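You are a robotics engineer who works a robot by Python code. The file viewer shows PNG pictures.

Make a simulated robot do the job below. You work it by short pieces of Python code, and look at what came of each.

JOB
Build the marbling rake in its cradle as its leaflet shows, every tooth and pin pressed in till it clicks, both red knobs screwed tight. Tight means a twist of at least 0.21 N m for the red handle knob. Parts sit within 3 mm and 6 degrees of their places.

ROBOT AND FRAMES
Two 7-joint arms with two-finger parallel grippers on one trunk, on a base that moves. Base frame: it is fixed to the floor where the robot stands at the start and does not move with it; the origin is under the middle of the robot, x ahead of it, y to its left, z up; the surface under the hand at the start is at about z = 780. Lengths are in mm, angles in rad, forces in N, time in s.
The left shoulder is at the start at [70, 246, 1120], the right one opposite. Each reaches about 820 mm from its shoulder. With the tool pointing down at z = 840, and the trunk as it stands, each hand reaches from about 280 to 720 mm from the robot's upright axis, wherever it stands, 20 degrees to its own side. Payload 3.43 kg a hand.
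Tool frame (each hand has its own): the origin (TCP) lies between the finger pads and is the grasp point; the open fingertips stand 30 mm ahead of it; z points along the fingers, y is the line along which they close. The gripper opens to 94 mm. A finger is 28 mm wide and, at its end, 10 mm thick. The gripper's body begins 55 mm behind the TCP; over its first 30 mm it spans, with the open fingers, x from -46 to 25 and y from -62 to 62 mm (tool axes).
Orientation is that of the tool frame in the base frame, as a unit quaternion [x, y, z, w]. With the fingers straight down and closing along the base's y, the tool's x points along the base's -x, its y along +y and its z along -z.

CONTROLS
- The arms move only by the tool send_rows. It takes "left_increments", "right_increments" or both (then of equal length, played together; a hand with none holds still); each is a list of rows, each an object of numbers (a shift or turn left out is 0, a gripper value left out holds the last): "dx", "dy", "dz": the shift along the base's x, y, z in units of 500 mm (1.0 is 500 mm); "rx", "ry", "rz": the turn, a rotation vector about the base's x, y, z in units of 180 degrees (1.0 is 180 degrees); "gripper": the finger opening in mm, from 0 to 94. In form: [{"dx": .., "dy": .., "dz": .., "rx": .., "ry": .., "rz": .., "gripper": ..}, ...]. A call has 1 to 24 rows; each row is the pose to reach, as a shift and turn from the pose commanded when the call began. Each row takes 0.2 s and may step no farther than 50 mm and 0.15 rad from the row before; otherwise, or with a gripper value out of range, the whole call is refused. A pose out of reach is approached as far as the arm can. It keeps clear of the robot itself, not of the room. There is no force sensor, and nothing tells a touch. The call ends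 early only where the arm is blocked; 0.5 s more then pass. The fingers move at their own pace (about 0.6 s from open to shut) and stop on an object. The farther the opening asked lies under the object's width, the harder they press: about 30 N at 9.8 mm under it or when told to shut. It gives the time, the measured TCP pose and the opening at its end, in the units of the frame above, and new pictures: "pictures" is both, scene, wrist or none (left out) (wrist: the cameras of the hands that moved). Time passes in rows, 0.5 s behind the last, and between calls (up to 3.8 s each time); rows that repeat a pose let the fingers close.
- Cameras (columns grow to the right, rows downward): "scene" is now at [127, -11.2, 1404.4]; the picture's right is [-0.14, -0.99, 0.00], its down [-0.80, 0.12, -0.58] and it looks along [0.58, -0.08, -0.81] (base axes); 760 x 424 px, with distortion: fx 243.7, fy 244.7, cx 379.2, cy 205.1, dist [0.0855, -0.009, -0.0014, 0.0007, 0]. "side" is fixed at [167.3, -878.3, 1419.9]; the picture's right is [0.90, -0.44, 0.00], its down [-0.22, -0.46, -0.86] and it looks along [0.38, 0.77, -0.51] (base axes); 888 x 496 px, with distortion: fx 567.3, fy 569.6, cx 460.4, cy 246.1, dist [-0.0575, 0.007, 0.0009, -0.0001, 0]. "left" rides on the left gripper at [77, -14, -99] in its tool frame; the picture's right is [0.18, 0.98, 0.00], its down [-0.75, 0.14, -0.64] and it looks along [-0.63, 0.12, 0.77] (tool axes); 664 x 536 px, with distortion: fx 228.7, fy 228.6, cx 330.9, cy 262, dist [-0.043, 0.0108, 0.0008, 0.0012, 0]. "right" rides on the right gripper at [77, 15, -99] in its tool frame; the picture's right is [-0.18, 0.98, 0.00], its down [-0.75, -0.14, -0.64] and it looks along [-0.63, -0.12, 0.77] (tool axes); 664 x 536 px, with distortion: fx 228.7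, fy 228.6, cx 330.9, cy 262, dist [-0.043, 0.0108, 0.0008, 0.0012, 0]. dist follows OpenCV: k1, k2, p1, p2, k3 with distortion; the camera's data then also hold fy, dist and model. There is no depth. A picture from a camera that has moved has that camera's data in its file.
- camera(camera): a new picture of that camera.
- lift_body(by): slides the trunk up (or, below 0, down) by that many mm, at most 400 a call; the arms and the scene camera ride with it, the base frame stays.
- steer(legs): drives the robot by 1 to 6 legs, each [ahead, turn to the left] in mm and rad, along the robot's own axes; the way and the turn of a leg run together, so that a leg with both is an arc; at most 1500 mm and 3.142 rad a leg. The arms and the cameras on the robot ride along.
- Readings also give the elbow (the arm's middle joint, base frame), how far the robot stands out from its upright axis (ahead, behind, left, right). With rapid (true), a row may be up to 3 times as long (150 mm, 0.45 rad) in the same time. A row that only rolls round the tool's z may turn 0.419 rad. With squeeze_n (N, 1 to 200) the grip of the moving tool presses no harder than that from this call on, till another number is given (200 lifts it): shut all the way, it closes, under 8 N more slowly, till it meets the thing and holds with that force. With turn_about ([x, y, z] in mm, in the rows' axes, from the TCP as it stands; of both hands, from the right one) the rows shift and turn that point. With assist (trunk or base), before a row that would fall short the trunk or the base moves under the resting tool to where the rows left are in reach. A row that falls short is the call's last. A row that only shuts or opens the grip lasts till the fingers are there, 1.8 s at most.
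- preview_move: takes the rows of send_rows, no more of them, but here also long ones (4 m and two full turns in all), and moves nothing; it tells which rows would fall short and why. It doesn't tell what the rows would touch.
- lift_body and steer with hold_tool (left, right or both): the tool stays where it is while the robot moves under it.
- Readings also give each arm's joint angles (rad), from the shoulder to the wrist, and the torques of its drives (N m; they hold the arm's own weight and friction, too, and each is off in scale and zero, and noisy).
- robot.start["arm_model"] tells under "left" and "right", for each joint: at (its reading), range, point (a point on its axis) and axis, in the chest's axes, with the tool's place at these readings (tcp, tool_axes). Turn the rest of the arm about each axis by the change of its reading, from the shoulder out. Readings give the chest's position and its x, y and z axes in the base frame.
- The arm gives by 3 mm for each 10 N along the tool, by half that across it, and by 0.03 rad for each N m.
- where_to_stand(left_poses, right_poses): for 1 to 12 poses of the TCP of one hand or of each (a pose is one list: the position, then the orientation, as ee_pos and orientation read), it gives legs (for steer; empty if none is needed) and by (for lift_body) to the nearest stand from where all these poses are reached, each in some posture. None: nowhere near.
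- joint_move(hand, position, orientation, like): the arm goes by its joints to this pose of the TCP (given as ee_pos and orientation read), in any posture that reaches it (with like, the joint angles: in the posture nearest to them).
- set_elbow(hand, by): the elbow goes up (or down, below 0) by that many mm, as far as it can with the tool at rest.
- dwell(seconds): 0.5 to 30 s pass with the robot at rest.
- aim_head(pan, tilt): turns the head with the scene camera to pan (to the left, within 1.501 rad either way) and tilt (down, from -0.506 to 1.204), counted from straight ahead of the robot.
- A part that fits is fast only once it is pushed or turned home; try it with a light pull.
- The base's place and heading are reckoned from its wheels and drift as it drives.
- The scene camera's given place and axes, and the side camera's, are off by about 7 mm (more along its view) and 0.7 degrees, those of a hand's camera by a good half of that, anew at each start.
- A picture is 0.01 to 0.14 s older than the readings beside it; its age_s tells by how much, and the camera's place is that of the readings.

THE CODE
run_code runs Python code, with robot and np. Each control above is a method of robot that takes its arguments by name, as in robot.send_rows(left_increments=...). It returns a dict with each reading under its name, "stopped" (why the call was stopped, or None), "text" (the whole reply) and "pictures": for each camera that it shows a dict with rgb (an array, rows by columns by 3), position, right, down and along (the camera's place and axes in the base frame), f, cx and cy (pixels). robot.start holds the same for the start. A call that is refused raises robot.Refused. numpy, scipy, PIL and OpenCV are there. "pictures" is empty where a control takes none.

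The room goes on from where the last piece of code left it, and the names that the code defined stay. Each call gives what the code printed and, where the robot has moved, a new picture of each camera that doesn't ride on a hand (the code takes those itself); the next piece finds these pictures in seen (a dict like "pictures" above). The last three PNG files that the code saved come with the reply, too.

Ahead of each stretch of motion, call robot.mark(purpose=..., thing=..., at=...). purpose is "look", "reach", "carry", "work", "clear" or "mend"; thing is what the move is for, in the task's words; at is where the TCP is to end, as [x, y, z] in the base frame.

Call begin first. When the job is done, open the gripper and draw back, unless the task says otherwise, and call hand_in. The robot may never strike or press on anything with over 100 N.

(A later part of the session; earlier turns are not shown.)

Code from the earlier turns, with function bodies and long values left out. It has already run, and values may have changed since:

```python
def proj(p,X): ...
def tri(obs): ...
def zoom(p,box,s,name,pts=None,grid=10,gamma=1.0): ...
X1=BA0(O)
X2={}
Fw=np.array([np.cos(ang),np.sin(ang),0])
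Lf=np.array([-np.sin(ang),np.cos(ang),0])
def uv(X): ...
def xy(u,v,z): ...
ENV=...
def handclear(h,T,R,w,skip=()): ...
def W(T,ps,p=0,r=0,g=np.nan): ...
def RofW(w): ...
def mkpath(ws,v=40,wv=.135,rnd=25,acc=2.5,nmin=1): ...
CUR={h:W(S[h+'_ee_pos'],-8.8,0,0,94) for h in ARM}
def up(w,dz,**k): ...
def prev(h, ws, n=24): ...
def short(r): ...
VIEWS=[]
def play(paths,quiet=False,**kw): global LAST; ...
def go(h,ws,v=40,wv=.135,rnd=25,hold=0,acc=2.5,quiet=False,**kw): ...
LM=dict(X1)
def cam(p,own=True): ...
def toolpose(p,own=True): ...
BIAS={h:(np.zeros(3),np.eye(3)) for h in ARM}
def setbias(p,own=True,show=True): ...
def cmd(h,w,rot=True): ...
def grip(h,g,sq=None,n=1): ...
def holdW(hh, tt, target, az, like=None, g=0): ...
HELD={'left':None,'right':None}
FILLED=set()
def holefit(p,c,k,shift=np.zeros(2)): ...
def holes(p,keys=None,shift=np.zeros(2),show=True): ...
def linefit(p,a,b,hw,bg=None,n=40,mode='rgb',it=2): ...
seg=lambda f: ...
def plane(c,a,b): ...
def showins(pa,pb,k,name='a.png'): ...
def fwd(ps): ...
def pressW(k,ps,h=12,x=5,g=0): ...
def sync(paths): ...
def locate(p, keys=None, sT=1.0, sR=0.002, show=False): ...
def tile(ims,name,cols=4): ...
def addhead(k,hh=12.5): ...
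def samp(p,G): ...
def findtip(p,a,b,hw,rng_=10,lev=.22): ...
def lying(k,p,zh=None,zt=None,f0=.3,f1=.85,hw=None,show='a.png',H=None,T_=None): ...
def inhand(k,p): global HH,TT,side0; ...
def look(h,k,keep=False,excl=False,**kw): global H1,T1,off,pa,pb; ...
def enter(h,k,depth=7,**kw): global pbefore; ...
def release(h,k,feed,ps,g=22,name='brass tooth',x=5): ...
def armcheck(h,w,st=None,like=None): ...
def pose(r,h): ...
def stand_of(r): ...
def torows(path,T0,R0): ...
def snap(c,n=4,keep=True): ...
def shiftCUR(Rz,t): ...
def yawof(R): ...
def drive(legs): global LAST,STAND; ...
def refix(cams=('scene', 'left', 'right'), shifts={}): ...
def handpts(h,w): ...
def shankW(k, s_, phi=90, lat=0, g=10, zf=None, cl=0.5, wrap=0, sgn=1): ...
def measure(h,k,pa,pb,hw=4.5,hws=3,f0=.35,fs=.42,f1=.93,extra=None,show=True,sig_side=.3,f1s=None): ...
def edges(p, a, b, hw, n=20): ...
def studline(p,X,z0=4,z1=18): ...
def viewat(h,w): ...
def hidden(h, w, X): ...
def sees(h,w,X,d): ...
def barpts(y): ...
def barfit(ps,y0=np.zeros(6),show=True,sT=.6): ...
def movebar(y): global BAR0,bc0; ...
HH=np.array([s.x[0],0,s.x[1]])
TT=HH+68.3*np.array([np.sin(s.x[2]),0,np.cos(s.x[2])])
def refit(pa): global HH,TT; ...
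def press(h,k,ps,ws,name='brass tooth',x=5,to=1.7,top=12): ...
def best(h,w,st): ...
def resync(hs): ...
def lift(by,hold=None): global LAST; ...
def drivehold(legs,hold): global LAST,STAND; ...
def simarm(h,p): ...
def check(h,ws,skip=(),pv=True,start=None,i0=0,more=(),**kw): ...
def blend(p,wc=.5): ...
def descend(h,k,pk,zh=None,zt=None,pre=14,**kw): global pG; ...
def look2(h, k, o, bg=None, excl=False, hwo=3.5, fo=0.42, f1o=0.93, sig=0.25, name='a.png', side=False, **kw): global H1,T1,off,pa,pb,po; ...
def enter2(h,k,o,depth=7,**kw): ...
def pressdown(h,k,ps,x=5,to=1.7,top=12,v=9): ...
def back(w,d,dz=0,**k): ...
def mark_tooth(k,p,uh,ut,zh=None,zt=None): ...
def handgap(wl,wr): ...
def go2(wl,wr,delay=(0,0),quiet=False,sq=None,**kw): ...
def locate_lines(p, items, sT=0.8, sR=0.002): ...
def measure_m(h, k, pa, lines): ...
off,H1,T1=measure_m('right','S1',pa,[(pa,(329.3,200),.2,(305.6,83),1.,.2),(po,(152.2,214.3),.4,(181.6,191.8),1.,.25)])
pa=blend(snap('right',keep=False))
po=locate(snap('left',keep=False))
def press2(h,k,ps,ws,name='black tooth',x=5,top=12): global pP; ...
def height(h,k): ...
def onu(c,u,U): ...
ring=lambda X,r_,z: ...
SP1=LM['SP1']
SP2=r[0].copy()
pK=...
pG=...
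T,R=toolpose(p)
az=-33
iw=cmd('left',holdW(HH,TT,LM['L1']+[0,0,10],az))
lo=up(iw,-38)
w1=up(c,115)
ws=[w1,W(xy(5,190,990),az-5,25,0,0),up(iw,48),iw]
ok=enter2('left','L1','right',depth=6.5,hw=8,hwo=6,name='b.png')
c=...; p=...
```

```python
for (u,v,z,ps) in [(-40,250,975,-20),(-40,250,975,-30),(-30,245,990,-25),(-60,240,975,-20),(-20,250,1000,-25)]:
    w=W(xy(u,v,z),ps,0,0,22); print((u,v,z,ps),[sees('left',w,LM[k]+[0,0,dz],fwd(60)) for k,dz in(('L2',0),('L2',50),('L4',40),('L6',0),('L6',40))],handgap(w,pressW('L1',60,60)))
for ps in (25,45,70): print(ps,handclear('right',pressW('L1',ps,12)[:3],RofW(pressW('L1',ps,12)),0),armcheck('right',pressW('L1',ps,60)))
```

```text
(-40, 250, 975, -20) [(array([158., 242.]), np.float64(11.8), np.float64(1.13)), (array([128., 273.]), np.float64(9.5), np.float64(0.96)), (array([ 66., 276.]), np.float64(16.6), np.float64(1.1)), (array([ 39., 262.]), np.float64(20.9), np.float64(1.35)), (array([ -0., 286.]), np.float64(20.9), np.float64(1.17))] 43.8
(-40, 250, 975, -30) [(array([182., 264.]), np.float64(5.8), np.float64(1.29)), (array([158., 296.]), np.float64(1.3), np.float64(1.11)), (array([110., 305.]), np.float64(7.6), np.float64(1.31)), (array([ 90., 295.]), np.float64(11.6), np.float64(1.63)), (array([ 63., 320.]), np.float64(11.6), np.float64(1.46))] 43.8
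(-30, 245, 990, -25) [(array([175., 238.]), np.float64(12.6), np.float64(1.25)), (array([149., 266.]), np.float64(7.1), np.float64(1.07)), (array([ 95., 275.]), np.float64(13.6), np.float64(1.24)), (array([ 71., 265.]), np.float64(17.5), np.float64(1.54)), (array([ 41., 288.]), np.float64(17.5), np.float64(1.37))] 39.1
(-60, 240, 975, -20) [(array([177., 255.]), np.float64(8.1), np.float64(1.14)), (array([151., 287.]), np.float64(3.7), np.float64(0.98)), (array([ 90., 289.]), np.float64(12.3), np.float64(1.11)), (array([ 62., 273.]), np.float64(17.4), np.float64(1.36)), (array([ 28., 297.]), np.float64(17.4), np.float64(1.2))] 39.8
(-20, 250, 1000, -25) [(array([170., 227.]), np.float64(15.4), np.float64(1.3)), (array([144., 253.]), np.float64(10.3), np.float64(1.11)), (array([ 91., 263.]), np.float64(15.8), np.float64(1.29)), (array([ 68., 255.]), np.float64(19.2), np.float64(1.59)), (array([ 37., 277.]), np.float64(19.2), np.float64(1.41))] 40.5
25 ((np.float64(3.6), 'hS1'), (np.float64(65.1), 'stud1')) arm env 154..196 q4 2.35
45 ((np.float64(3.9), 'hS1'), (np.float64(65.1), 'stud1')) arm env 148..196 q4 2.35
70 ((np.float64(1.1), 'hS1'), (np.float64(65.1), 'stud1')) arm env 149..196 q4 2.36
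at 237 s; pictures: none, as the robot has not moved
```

```python
c=CUR['left']; OBS=W(xy(-30,255,985),-25,0,0,22)
wl=[back(c,30,22),W(xy(-40,190,985),-32,40,0,22),OBS]
setbias(locate(snap('right',keep=False)))
pw=cmd('right',pressW('L1',30,54)); wr=[up(pw,14),pw]
ENV['tmp']=tuple(np.repeat(uv(LM['L1']),2)+[-6,6,-6,6,0,48]); ok=check('left',wl,i0=2); P=mkpath([CUR['right']]+wr); print([handclear('right',w[:3],RofW(w),0)[0][0] for w in P]); del ENV['tmp']
if ok:
    robot.mark(purpose='work',thing='black tooth: press in till it clicks',at=pressW('L1',30,12)[:3].tolist())
    go2(wl,wr,delay=(0,9))
    pP=locate(snap('right',keep=False)); setbias(pP); print(pP['n']); zoom(pP,(260,130,420,280),5,'a.png')
    print(short(prev('right',[pressW('L1',30,0)])))
```

```text
bias [ 1.06 -0.74  2.01] [0.13 0.01 0.19] true-reading [ 0.34 -0.8   0.01]
14 rows; fingers 26.9 tmp @2; body 94.2 bar @2 arm 139 q [ 2.11  0.01  1.05  1.79 -0.75 -1.2   1.14] True OK
[np.float64(51.2), np.float64(51.5), np.float64(52.1), np.float64(37.6), np.float64(17.2), np.float64(8.4), np.float64(4.0)]
gap 48.5
t=240.8 left T=[371.09  80.38 985.1 ] err=[-1.25 -2.03  0.1 ] rot=[-0.26 -0.2   0.1 ] w=21.8 q=[ 2.03  0.05  1.11  1.8  -0.81 -1.27  1.21] elb=[-138.  535. 1320.] chest=1204.3 
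t=240.8 right T=[419.58 -65.84 954.8 ] err=[1.1  2.33 1.41] rot=[-0.17  0.15  0.04] w=0.0 q=[ 0.99  1.19  1.97  2.34 -1.17 -1.98  1.47] elb=[-114. -218. 1140.] chest=1204.3 
bias [-0.03  1.16  3.24] [-0.15  0.17  0.12] true-reading [-1.14 -1.17  1.83]
10
OK
at 241 s; pictures: scene, side, a.png
```

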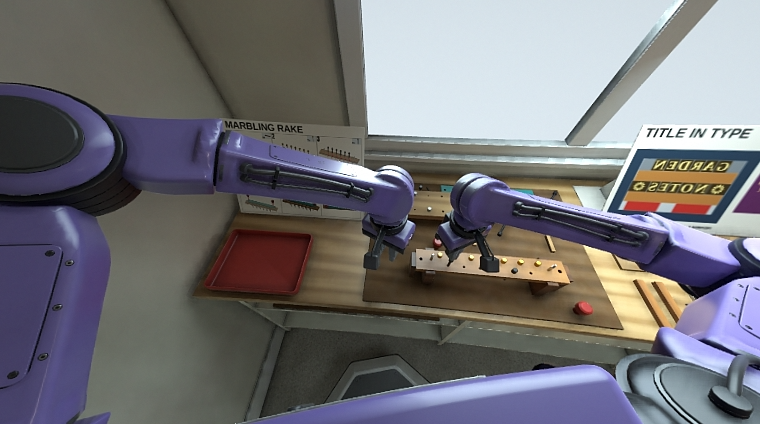

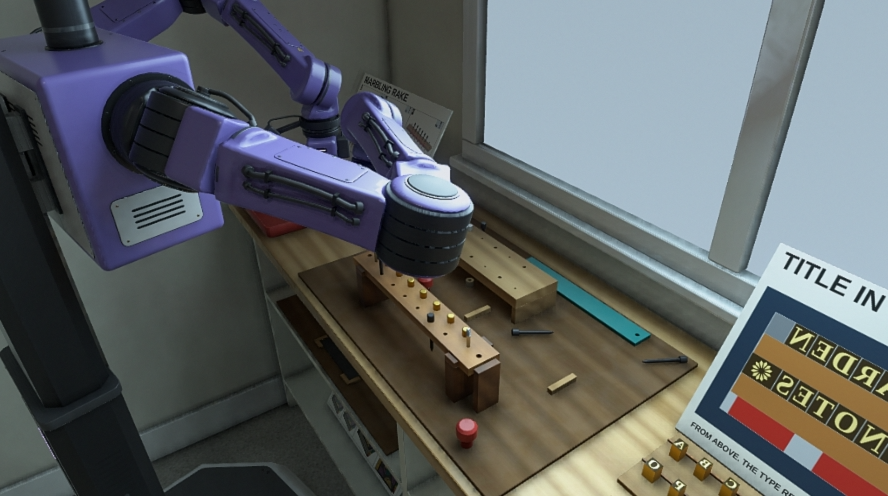

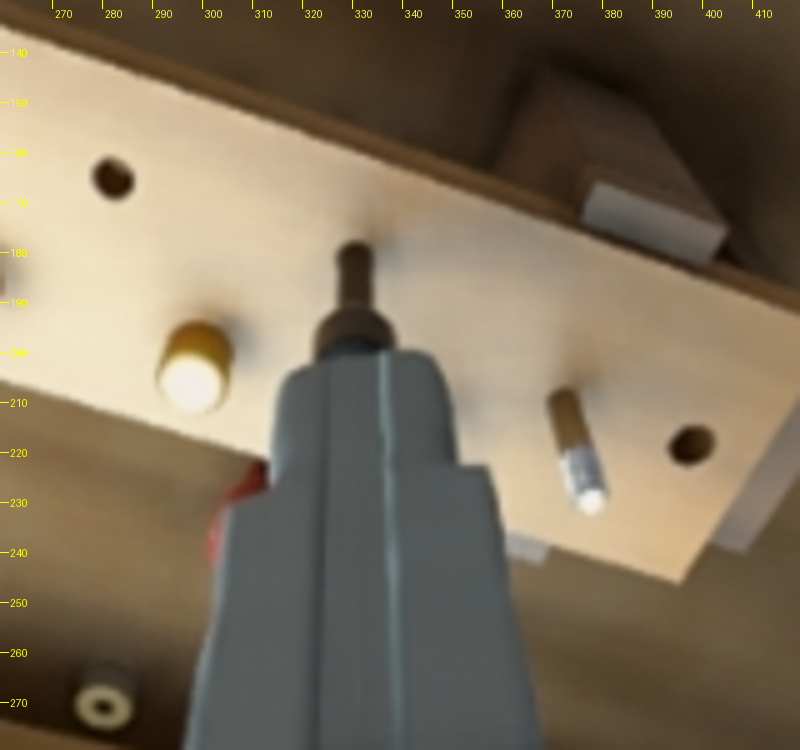

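```python
p=pressdown('right','L1',30,v=13,to=2.2)
pl=locate(snap('left',keep=False)); sd=snap('side',keep=False); sc=snap('scene',keep=False)
ims=[zoom(p,(260,130,420,280),4,None)]
for v in (pl,VIEWS[1],pK):
    u=proj(cam(v),[LM['K5top'],X2['K6h'],X2['K6t'],LM['W2']]); print(u.round(1).tolist())
u=proj(cam(VIEWS[1]),[LM['K5top'],LM['W2']]); ims.append(zoom(VIEWS[1],(450,205,510,255),12,None,pts=u,gamma=.7))
tile(ims,'a.png')
```

```text
cmd tip -1.04  seen tip 12.23  reading 13.1 n=['L2', 'L3', 'L4', 'E1', 'F8', 'T2'] tq [1.38, 4.95, -1.27, -0.38, 0.01, -0.09, 0.13]
[[321.7, 345.3], [315.7, 329.4], [291.7, 315.6], [327.8, 334.0]]
[[483.1, 222.3], [509.4, 250.6], [497.1, 266.4], [469.1, 224.8]]
[[365.8, 460.2], [352.5, 421.6], [309.5, 408.5], [370.5, 437.9]]
at 243 s; pictures: scene, side, a.png
```

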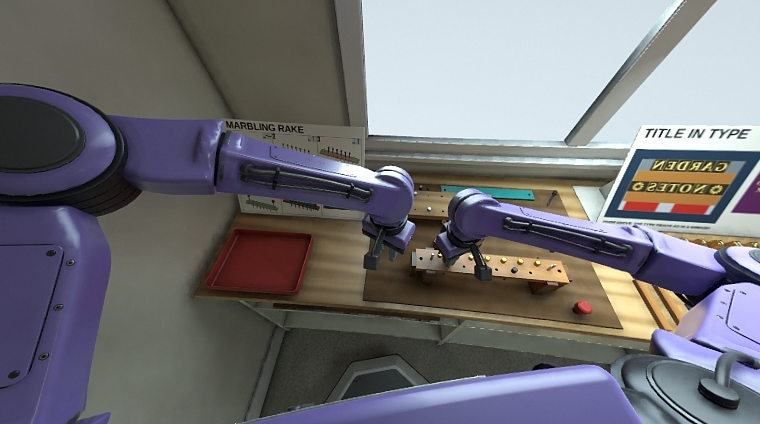

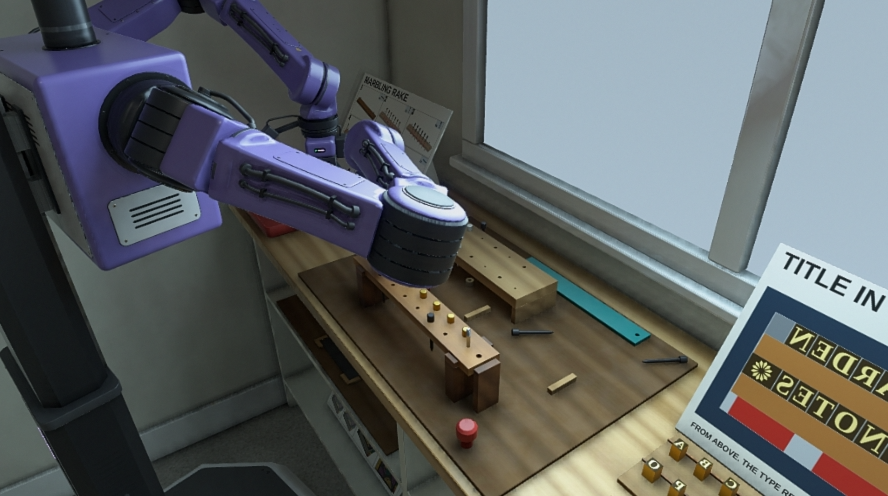

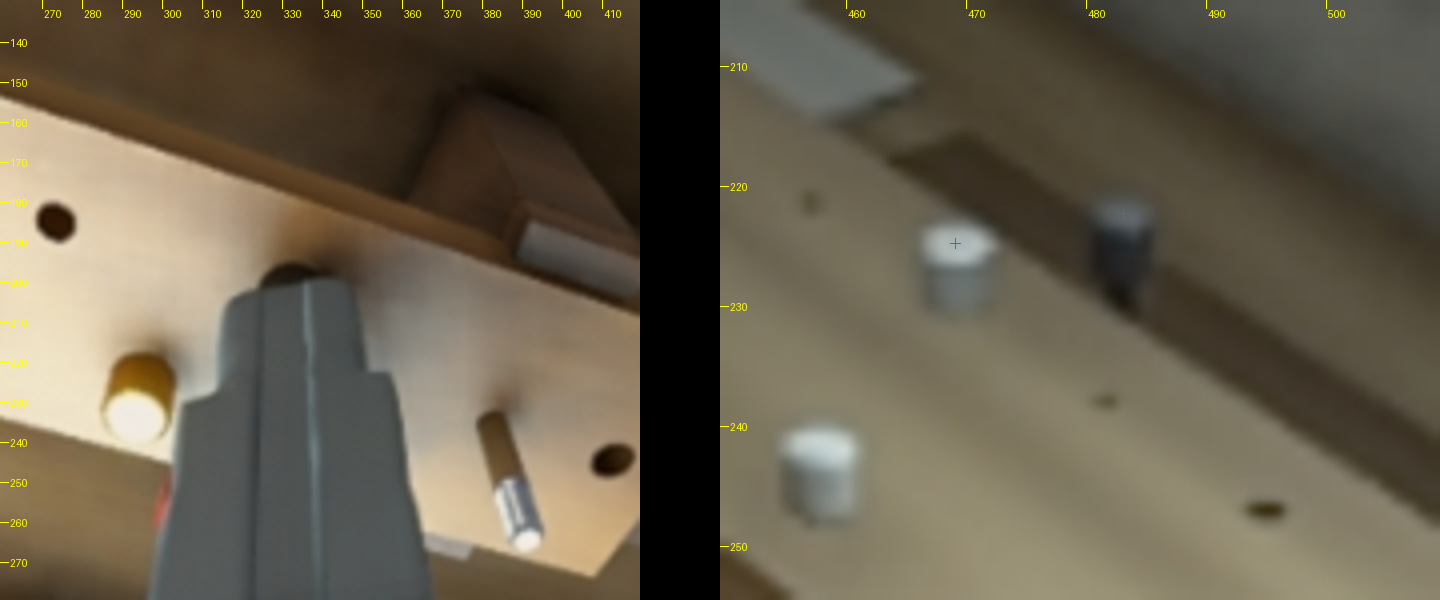

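```python
for k in('W1','W2'): a=uv(LM[k]); ENV[k]=(a[0]-6.5,a[0]+6.5,a[1]-6.5,a[1]+6.5,842,855)
a=uv(LM['K5top']); ENV['K5']=(a[0]-5.5,a[0]+5.5,a[1]-5.5,a[1]+5.5,785,861.5)
def gripW(H,ps,pitch,inh,g):
    w=W([0,0,0],ps,pitch,0,g); w[:3]=H-RofW(w)@np.array(inh,float); return w
K5h=LM['K5top']-[0,0,6]; c=CUR['right']
for ps in (20,35,50):
  for th in (40,50):
    pk=gripW(K5h,ps,th,(5,0,23),24); R=RofW(pk); hh=np.array([5,0,23.]); tt=hh+R.T@[0,0,-68.5]
    iw=holdW(hh,tt,LM['L6']+[0,0,9],45)
    print(ps,th,handclear('right',pk[:3],R,24,('K5',)),handgap(CUR['left'],pk),sees('right',back(pk,25,10),K5h,fwd(ps+90)),short(prev('right',[up(c,50),back(pk,60,40),pk,up(pk,110),up(iw,50),up(iw,-37)])))
```

```text
20 40 ((np.float64(0.1), 'W2'), (np.float64(46.2), 'W1')) 113.3 (array([331., 188.]), np.float64(12.7), np.float64(0.7)) OK
20 50 ((np.float64(-1.8), 'W2'), (np.float64(30.8), 'rack')) 103.9 (array([331., 187.]), np.float64(13.1), np.float64(0.69)) OK
35 40 ((np.float64(-2.9), 'W2'), (np.float64(40.8), 'rack')) 144.1 (array([331., 188.]), np.float64(12.7), np.float64(0.7)) OK
35 50 ((np.float64(-2.7), 'W2'), (np.float64(20.8), 'rack')) 142.2 (array([331., 187.]), np.float64(13.1), np.float64(0.69)) OK
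50 40 ((np.float64(-2.1), 'W2'), (np.float64(36.7), 'rack')) 178.4 (array([331., 188.]), np.float64(12.7), np.float64(0.7)) OK
50 50 ((np.float64(-1.5), 'W2'), (np.float64(11.5), 'rack')) 183.0 (array([331., 187.]), np.float64(13.1), np.float64(0.69)) OK
at 243 s; pictures: scene, side
```

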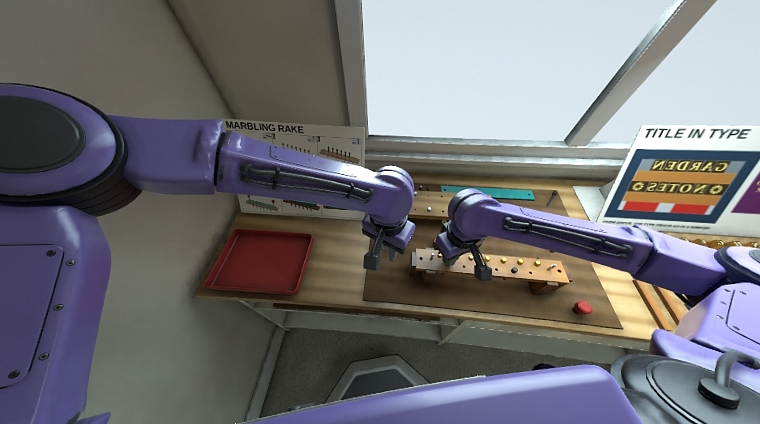

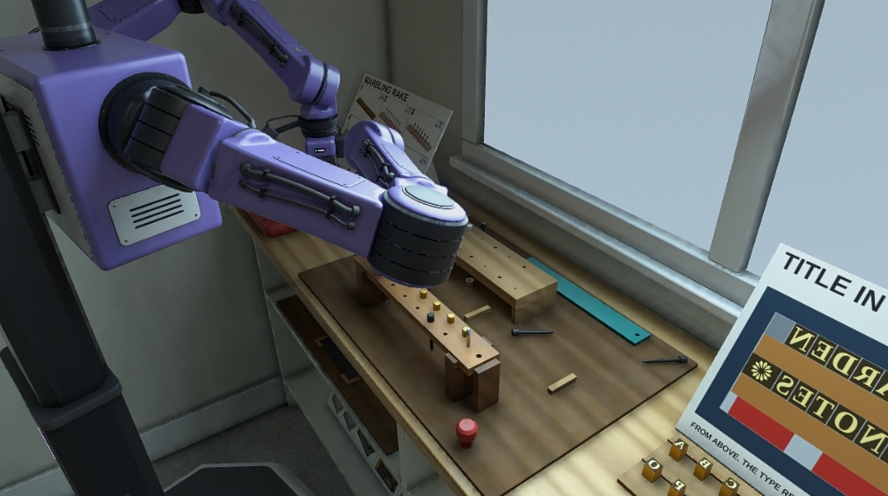

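```python
for inh in ((8,0,24),(9,0,25)):
  for th in (25,35,45):
    print(inh,th,[(ps,handclear('right',gripW(K5h,ps,th,inh,22)[:3],RofW(gripW(K5h,ps,th,inh,22)),22,('K5',))[0][0],handgap(CUR['left'],gripW(K5h,ps,th,inh,22))) for ps in(-10,0,10,20,30,45,70)])
```

```text
(8, 0, 24) 25 [(-10, np.float64(4.1), np.float64(124.3)), (0, np.float64(4.1), np.float64(129.4)), (10, np.float64(4.1), np.float64(136.6)), (20, np.float64(2.9), np.float64(145.9)), (30, np.float64(1.0), np.float64(157.0)), (45, np.float64(-1.0), np.float64(176.4)), (70, np.float64(-1.7), np.float64(212.2))]
(8, 0, 24) 35 [(-10, np.float64(3.7), np.float64(92.5)), (0, np.float64(3.7), np.float64(99.4)), (10, np.float64(3.7), np.float64(109.6)), (20, np.float64(2.7), np.float64(123.0)), (30, np.float64(-0.2), np.float64(139.7)), (45, np.float64(-1.5), np.float64(168.4)), (70, np.float64(-1.8), np.float64(218.6))]
(8, 0, 24) 45 [(-10, np.float64(3.6), np.float64(67.1)), (0, np.float64(4.1), np.float64(75.6)), (10, np.float64(3.6), np.float64(88.7)), (20, np.float64(1.9), np.float64(107.4)), (30, np.float64(-0.1), np.float64(129.9)), (45, np.float64(-1.2), np.float64(166.9)), (70, np.float64(-1.5), np.float64(228.0))]
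(9, 0, 25) 25 [(-10, np.float64(5.4), np.float64(124.8)), (0, np.float64(5.4), np.float64(129.8)), (10, np.float64(5.4), np.float64(137.0)), (20, np.float64(3.9), np.float64(146.2)), (30, np.float64(1.9), np.float64(157.3)), (45, np.float64(-1.4), np.float64(176.5)), (70, np.float64(-1.9), np.float64(212.2))]
(9, 0, 25) 35 [(-10, np.float64(5.1), np.float64(92.7)), (0, np.float64(5.1), np.float64(99.6)), (10, np.float64(5.1), np.float64(109.7)), (20, np.float64(3.2), np.float64(123.1)), (30, np.float64(1.2), np.float64(139.8)), (45, np.float64(-1.6), np.float64(168.4)), (70, np.float64(-1.3), np.float64(218.6))]
(9, 0, 25) 45 [(-10, np.float64(5.0), np.float64(66.8)), (0, np.float64(5.4), np.float64(75.3)), (10, np.float64(4.5), np.float64(88.4)), (20, np.float64(2.9), np.float64(107.2)), (30, np.float64(-0.0), np.float64(129.7)), (45, np.float64(-1.2), np.float64(166.7)), (70, np.float64(-0.1), np.float64(227.5))]
at 243 s; pictures: none, as the robot has not moved
```

```python
pk=gripW(K5h,5,40,(8.5,0,24.5),22); BIAS['right']=(np.array([.7,.3,2.3]),np.eye(3)); pre=cmd('right',back(pk,18,16))
ws=[up(c,42),W(xy(130,110,955),15,20,0,22),back(pre,25,20),pre]
P=mkpath([c]+ws); print(min(handgap(CUR['left'],w) for w in P))
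if check('right',ws,i0=3,more=[pk]):
    robot.mark(purpose='reach',thing='black tooth',at=pk[:3].tolist())
    go('right',ws)
    pK=locate(snap('right',keep=False)); print(pK.get('n')); setbias(pK); sd=snap('side',keep=False)
    pts=[LM['K5top'],LM['K5top']-[0,0,12],LM['W2']]; u=proj(cam(pK),pts); print(u)
    tile([zoom(pK,(290,140,410,250),8,None,pts=u,gamma=.7),zoom(sd,(450,190,510,250),12,None,pts=proj(cam(sd),pts),gamma=.7)],'a.png')
```

```text
50.8
11 rows; fingers 16.5 K5 @10; body 74.1 cr1 @10 arm 119 q [ 0.92  0.79  1.96  1.7  -2.24 -1.39  1.51] True OK
t=245.8 right T=[656.61  30.27 908.3 ] err=[ 0.45 -0.2   1.23] rot=[-0.08 -0.16 -0.18] w=22.1 q=[ 0.94  0.79  1.94  1.71 -2.23 -1.4   1.53] elb=[ -64. -134. 1079.] chest=1202.4 
7
bias [0.69 0.62 2.43] [ 0.01 -0.22 -0.17] true-reading [0.23 0.82 1.2 ]
[[330.01 186.06]
 [328.04 170.06]
 [356.72 151.8 ]]
at 246 s; pictures: scene, side, a.png
```

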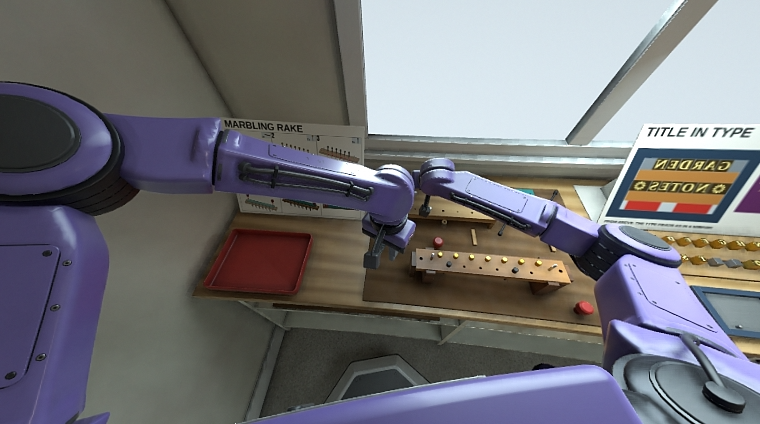

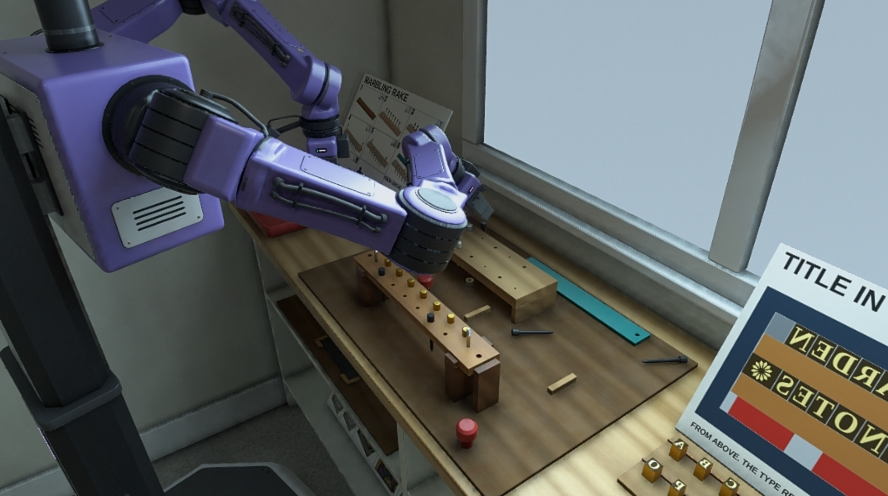

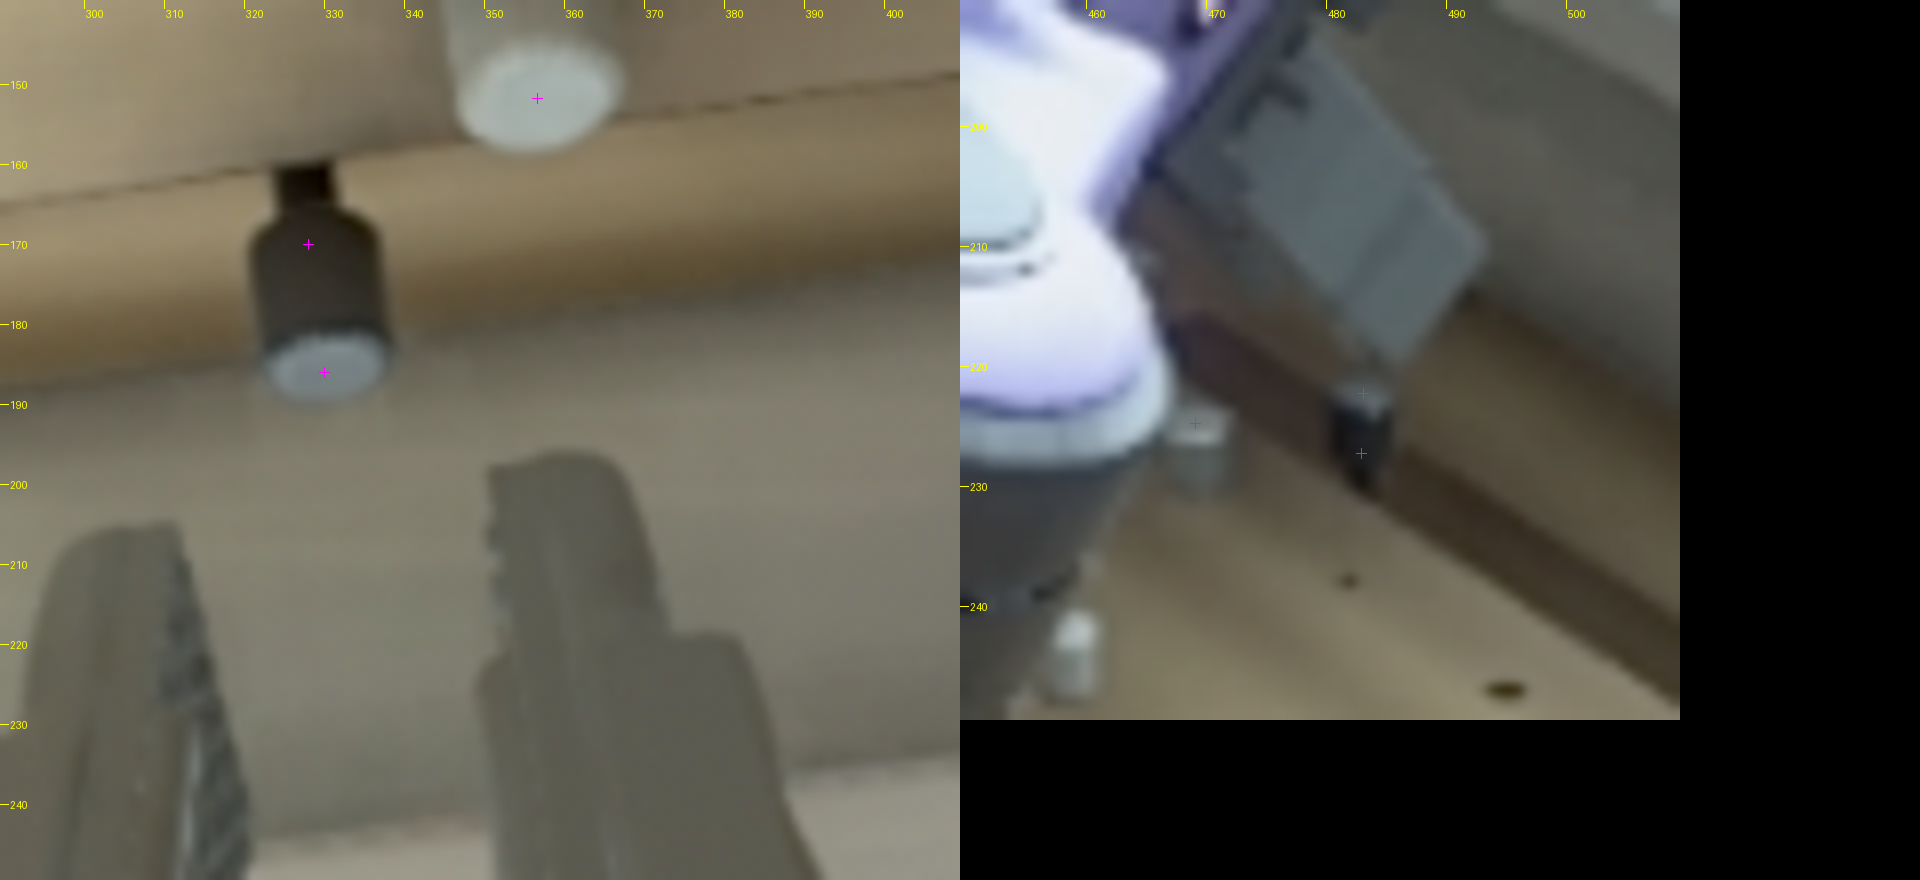

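```python
r=tri([(cam(pK),(330.4,185.6)),(cam(sd),(483.1,222.3))]); print(uv(r[0]),r[1]); K5h=r[0]-[0,0,6]
pk=gripW(K5h,5,40,(8.5,0,24.5),22); c=cmd('right',pk)
if check('right',[back(c,4,8),c],skip=('K5',)):
    go('right',[back(c,4,8),c],v=11,acc=1.5)
    pG=locate(snap('right',keep=False)); setbias(pG); T,R=toolpose(pG); print(R.T@(K5h-T))
    i1=zoom(pG,(290,150,410,260),7,None,pts=proj(cam(pG),[K5h+[0,0,6],K5h-[0,0,6]]),gamma=.7)
    if abs((R.T@(K5h-T))[1])<2:
        grip('right',0,15); p=snap('right',keep=False); tile([i1,zoom(p,(290,150,410,260),7,None,gamma=.7)],'a.png')
```

```text
[264.25 162.57 860.98] [[0.0, 0.1], [-0.0, 0.0]]
3 rows; fingers 1.5 rack @2; body 49.0 rack @2 arm 107 q [ 0.92  0.75  1.92  1.61 -2.3  -1.3   1.49] True OK
t=247.3 right T=[667.68  33.58 878.8 ] err=[0.07 0.33 2.02] rot=[-0.08 -0.38 -0.35] w=22.1 q=[ 0.92  0.75  1.93  1.61 -2.3  -1.31  1.49] elb=[ -62. -123. 1067.] chest=1202.9 
bias [1.42 0.45 1.92] [ 0.02 -0.39 -0.31] true-reading [ 1.35  0.13 -0.1 ]
[ 8.75  0.37 23.65]
t=248.4 right T=[668.09  32.79 878.4 ] err=[ 0.48 -0.47  1.62] rot=[ 0.01 -0.26  0.06] w=10.7 q=[ 0.92  0.75  1.93  1.61 -2.3  -1.3   1.49] elb=[ -62. -123. 1067.] chest=1202.9
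at 248 s; pictures: scene, side, a.png
```

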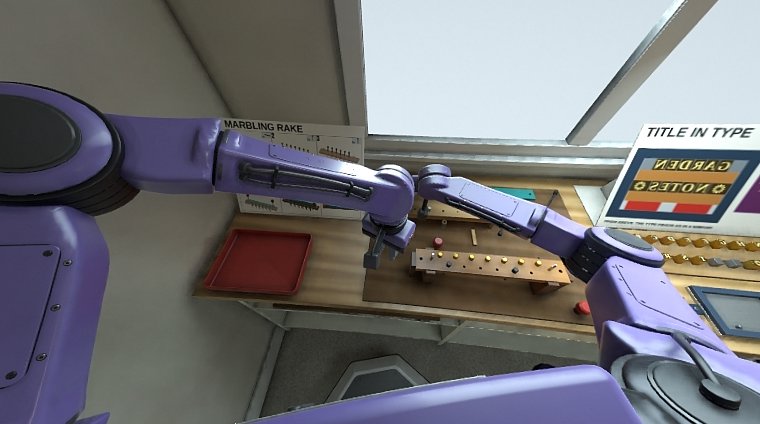

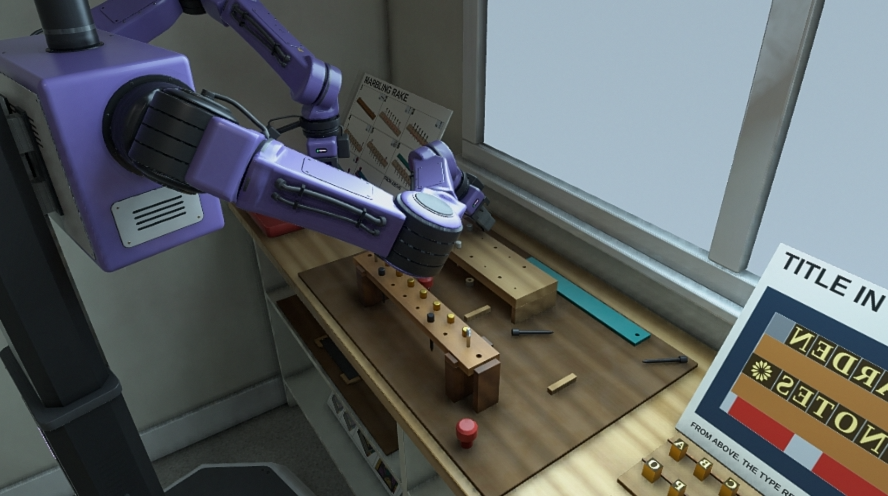

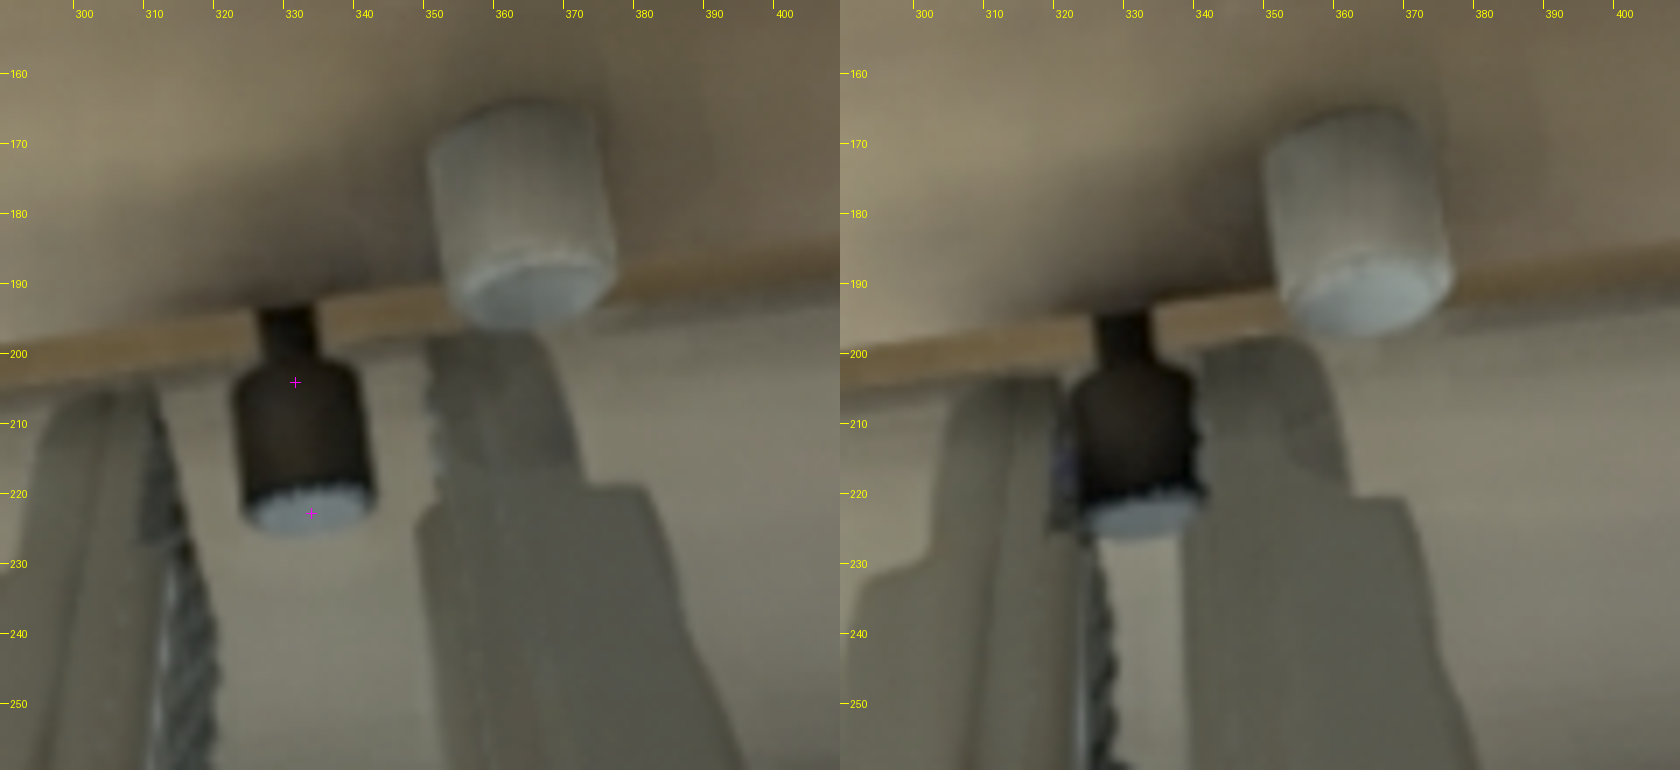

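```python
X2['K5h']=K5h; X2['K5t']=K5h-[0,0,68.5]; inhand('K5',pG); del ENV['K5']
c=CUR['right']; az=45; iw=cmd('right',holdW(HH,TT,LM['L6']+[0,0,11],az))
w1=up(c,25); w1[:3]+=Fw*6; w2=up(c,105); w2[:3]+=Fw*4; w3=up(iw,45); 
ws=[w1,w2,w3,iw]
if check('right',ws,i0=3,more=[up(iw,-39),iw,pressW('L6',45,60),pressW('L6',45,0)]):
    robot.mark(purpose='carry',thing='black tooth to its hole in the bar',at=iw[:3].tolist())
    go('right',ws)
    look2('right','L6','left',hw=8,hwo=7,f1=.85,f1o=.85,fo=.3)
```

```text
in hand [ 8.75  0.   23.65] [52.94  0.   75.99] angle 40.16952726678326
16 rows; fingers 46.3 stud2 @15; body 102.9 stud2 @15 held [0, 2, 11, 37, 50, 52, 57, 62, 76, 74, 54, 39, 39, 35, 17, 9] arm 111 q [ 1.14  2.35  1.49  2.39 -0.85 -0.63 -0.8 ] True OK
t=252.0 right T=[ 441.03 -277.93  974.8 ] err=[-0.16 -0.77  2.08] rot=[ 0.21 -0.03 -0.15] w=10.7 q=[ 1.21  2.36  1.46  2.39 -0.89 -0.68 -0.75] elb=[-402. -252. 1266.] chest=1204.5 
bias [ 0.5  -0.87  2.  ] [ 0.41 -0.2  -0.14] true-reading [ 0.65 -0.1  -0.08]
holes 7 5
right shift px [ 1.22 -0.16] [-1.18  0.16] fit 0.15 width 8.6 hole res [-0.2  0.2]
left shift px [-0.7  -0.98] [0.21 0.3 ] fit 0.16 width 6.6 hole res [ 0.01 -0.01]
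tip shift [ 0.68 -0.38] head shift [-1.4   0.23] sd [0.26 0.42] tip-hole [-0.57 -1.07 11.12] lean deg [ 1.55 -0.13]
at 252 s; pictures: scene, side, a.png
```

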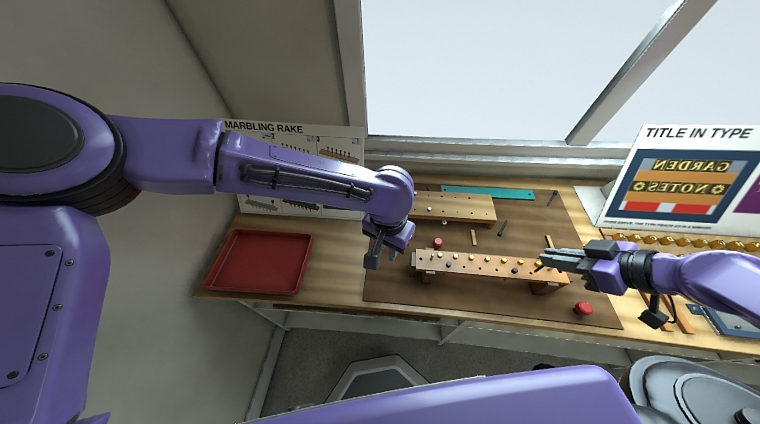

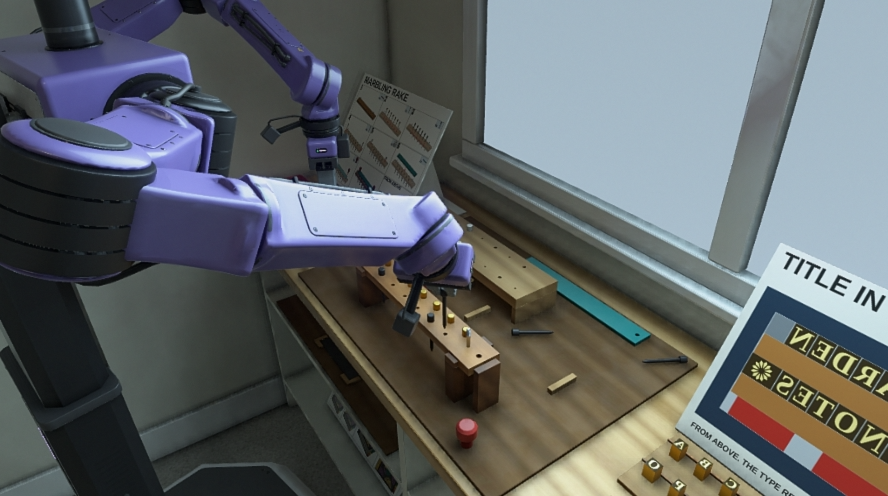

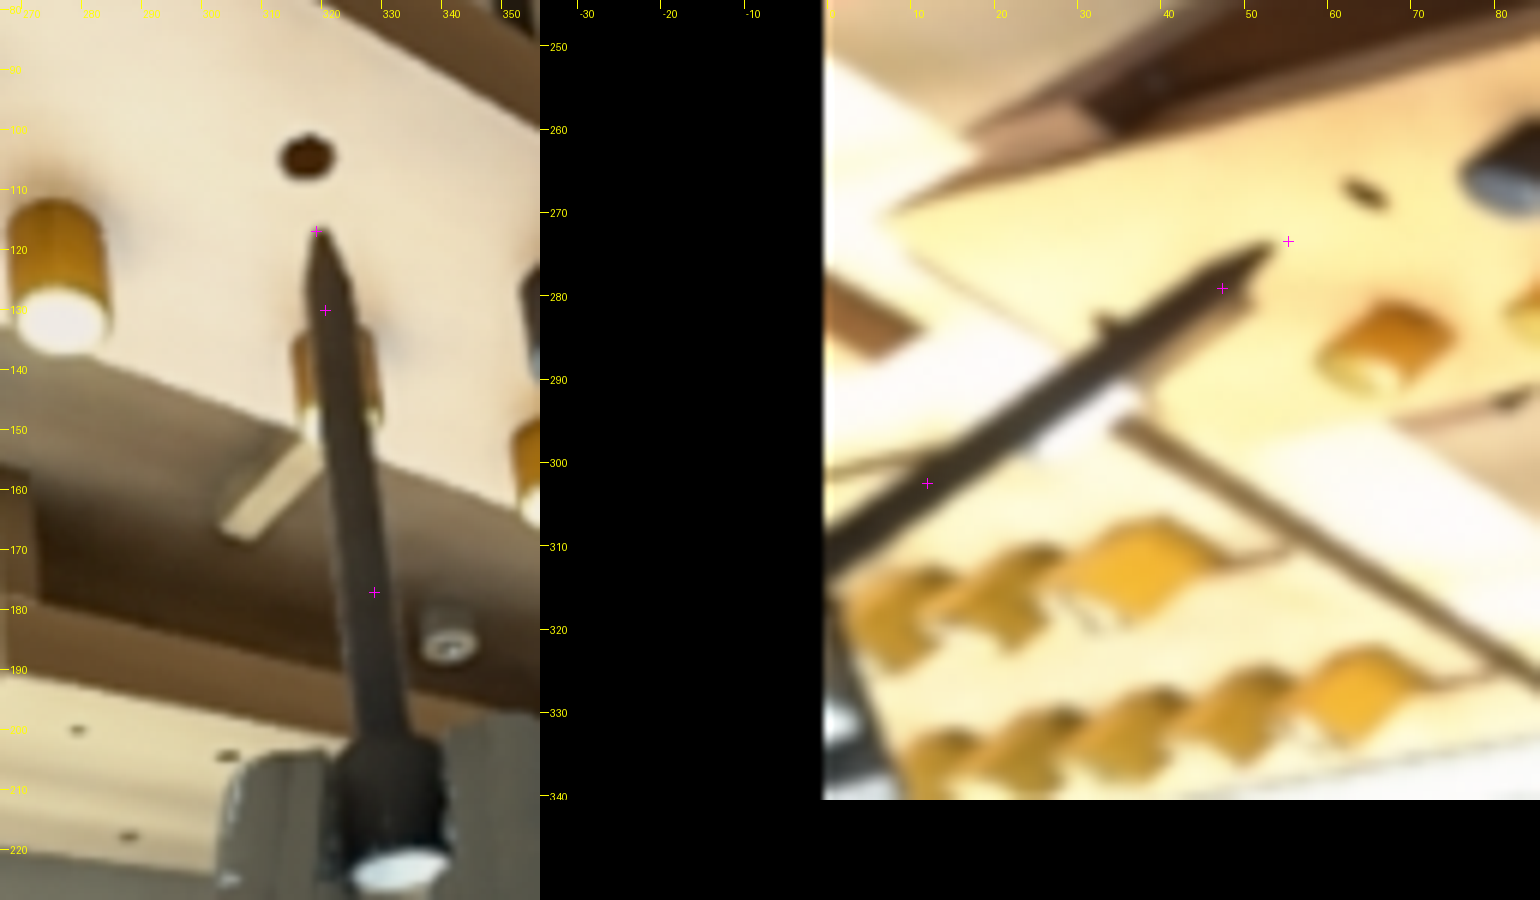

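```python
off,H1,T1=measure_m('right','L6',pa,[(pa,(330.3,198),.12,(319.9,116.3),1.,.2),(po,(12,302.5),.3,(53.4,273.7),1.,.3)])
print(tri([(cam(pa),(319.9,116.2)),(cam(po),(53.6,273.5))])[0]-LM['L6'])
def enter3(h,k,o,depth=8,name='a.png'):
    global pa,po
    refit(pa); c=CUR[h].copy(); c[:2]-=off[:2]; c1=c.copy(); c1[2]-=max(0,off[2]-4)*.5; c[2]-=off[2]+depth
    play({h:np.vstack([[c1],mkpath([c1,c],v=4,acc=1)])})
    pa=blend(snap(h,keep=False)); po=locate(snap(o,keep=False),[j for j in X1 if j!=k]); ims=[]
    for p in (pa,po):
        u=proj(cam(p),[LM[k],LM[k]+[0,0,30],LM[k]+[0,0,55]]); lo=(u.min(0)-25).astype(int); hi=(u.max(0)+25).astype(int); lo=np.maximum(lo,0)
        ims.append(zoom(p,(lo[0],lo[1],hi[0],hi[1]),min(800/(hi[1]-lo[1]),800/(hi[0]-lo[0])),None,pts=u,gamma=.8))
    tile(ims,name)
enter3('right','L6','left')
```

```text
tip shift [-0.39 -0.56] head shift [-0.82 -0.68] tip-hole [-1.63 -1.25 11.12] lean [0.17 0.48]
[-1.65 -1.74 11.88]
t=253.6 right T=[ 442.51 -275.91  956.  ] err=[-0.31 -0.    2.4 ] rot=[ 0.24 -0.01 -0.24] w=10.7 q=[ 1.2   2.31  1.4   2.37 -0.94 -0.62 -0.77] elb=[-392. -260. 1259.] chest=1204.5
at 254 s; pictures: scene, side, a.png
```

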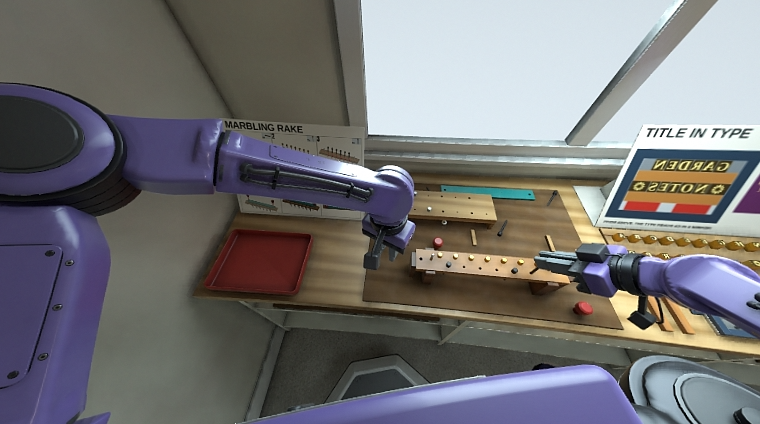

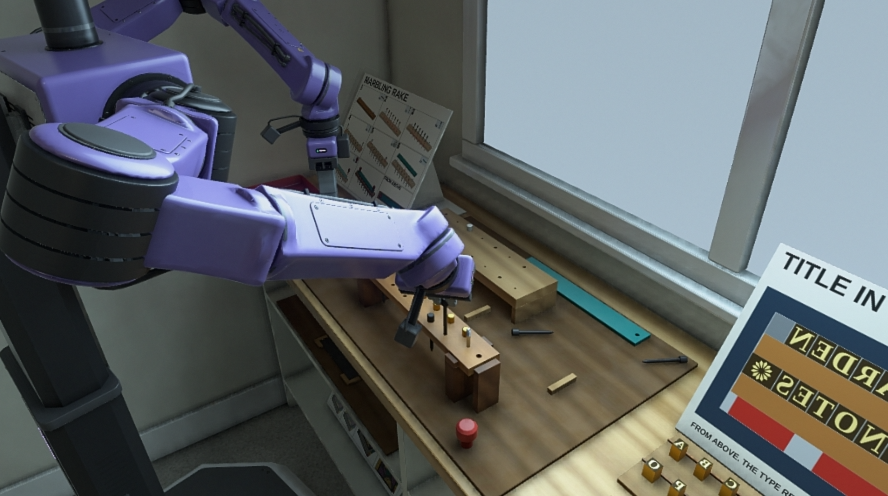

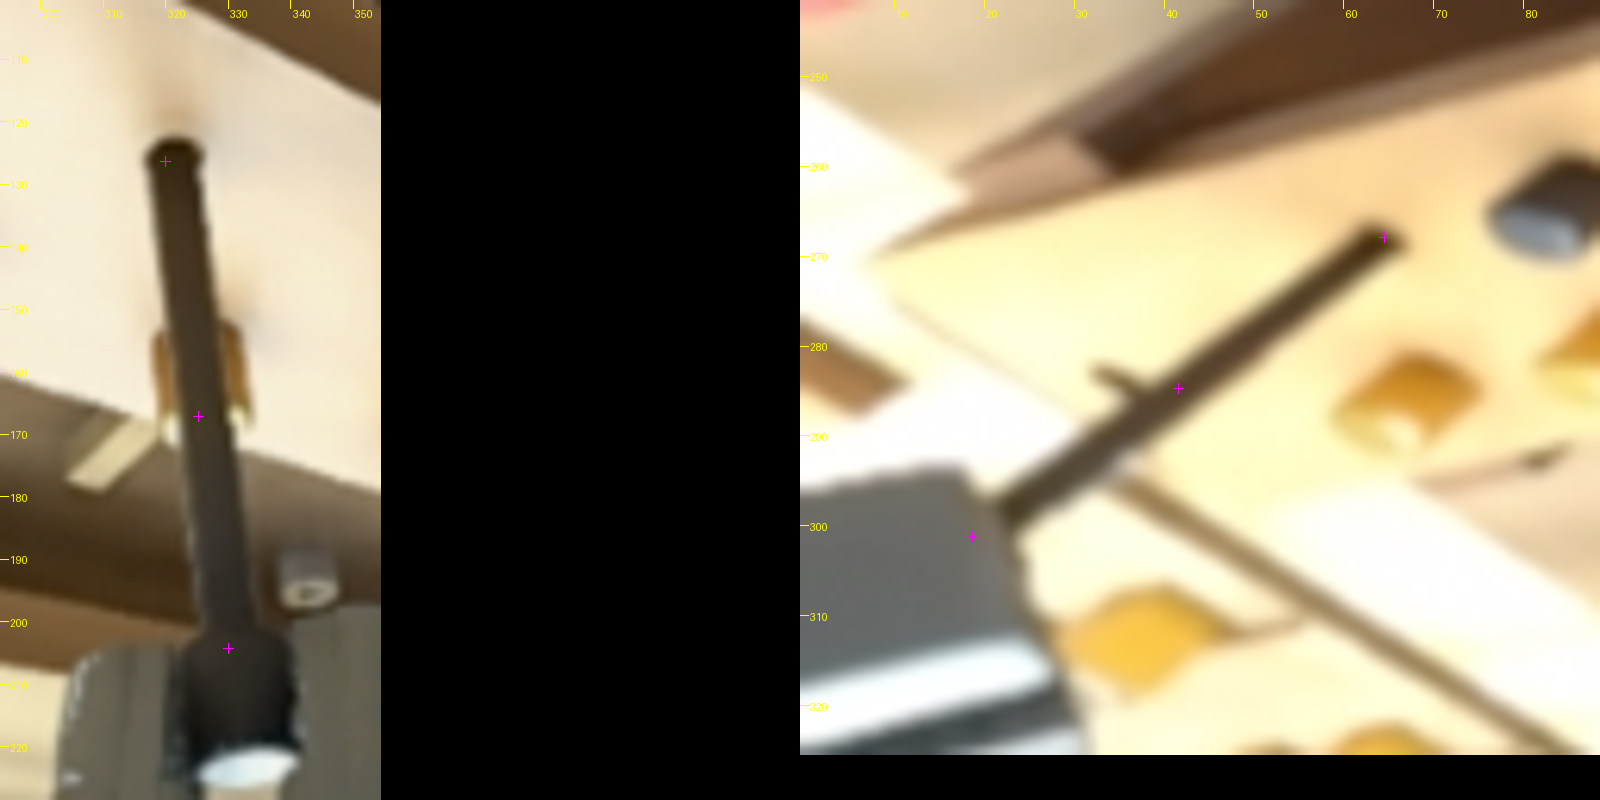

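```python
off[2]=-8
ws,top=release('right','L6',20,45,g=24); print(top)
p1=snap('right',keep=False); pL6=blend(p1)
zoom(p1,(230,110,400,260),6,'a.png',gamma=.6,pts=proj(cam(p1),[SP2,SP1]))
```

```text
clear ((np.float64(17.0), 'stud2'), (np.float64(67.2), 'stud2'))
t=255.6 right T=[ 444.21 -276.3   935.4 ] err=[ 1.39 -0.39  1.8 ] rot=[ 0.24 -0.1   0.27] w=24.0 q=[ 1.21  2.27  1.33  2.34 -0.96 -0.57 -0.81] elb=[-382. -266. 1250.] chest=1204.5 
9 rows; fingers 6.0 tmp @8; body 91.0 tmp @8 arm 152 q [ 0.61  1.97  2.17  2.32 -1.16 -1.33  0.28] True OK
47.0
at 256 s; pictures: scene, side, a.png
```

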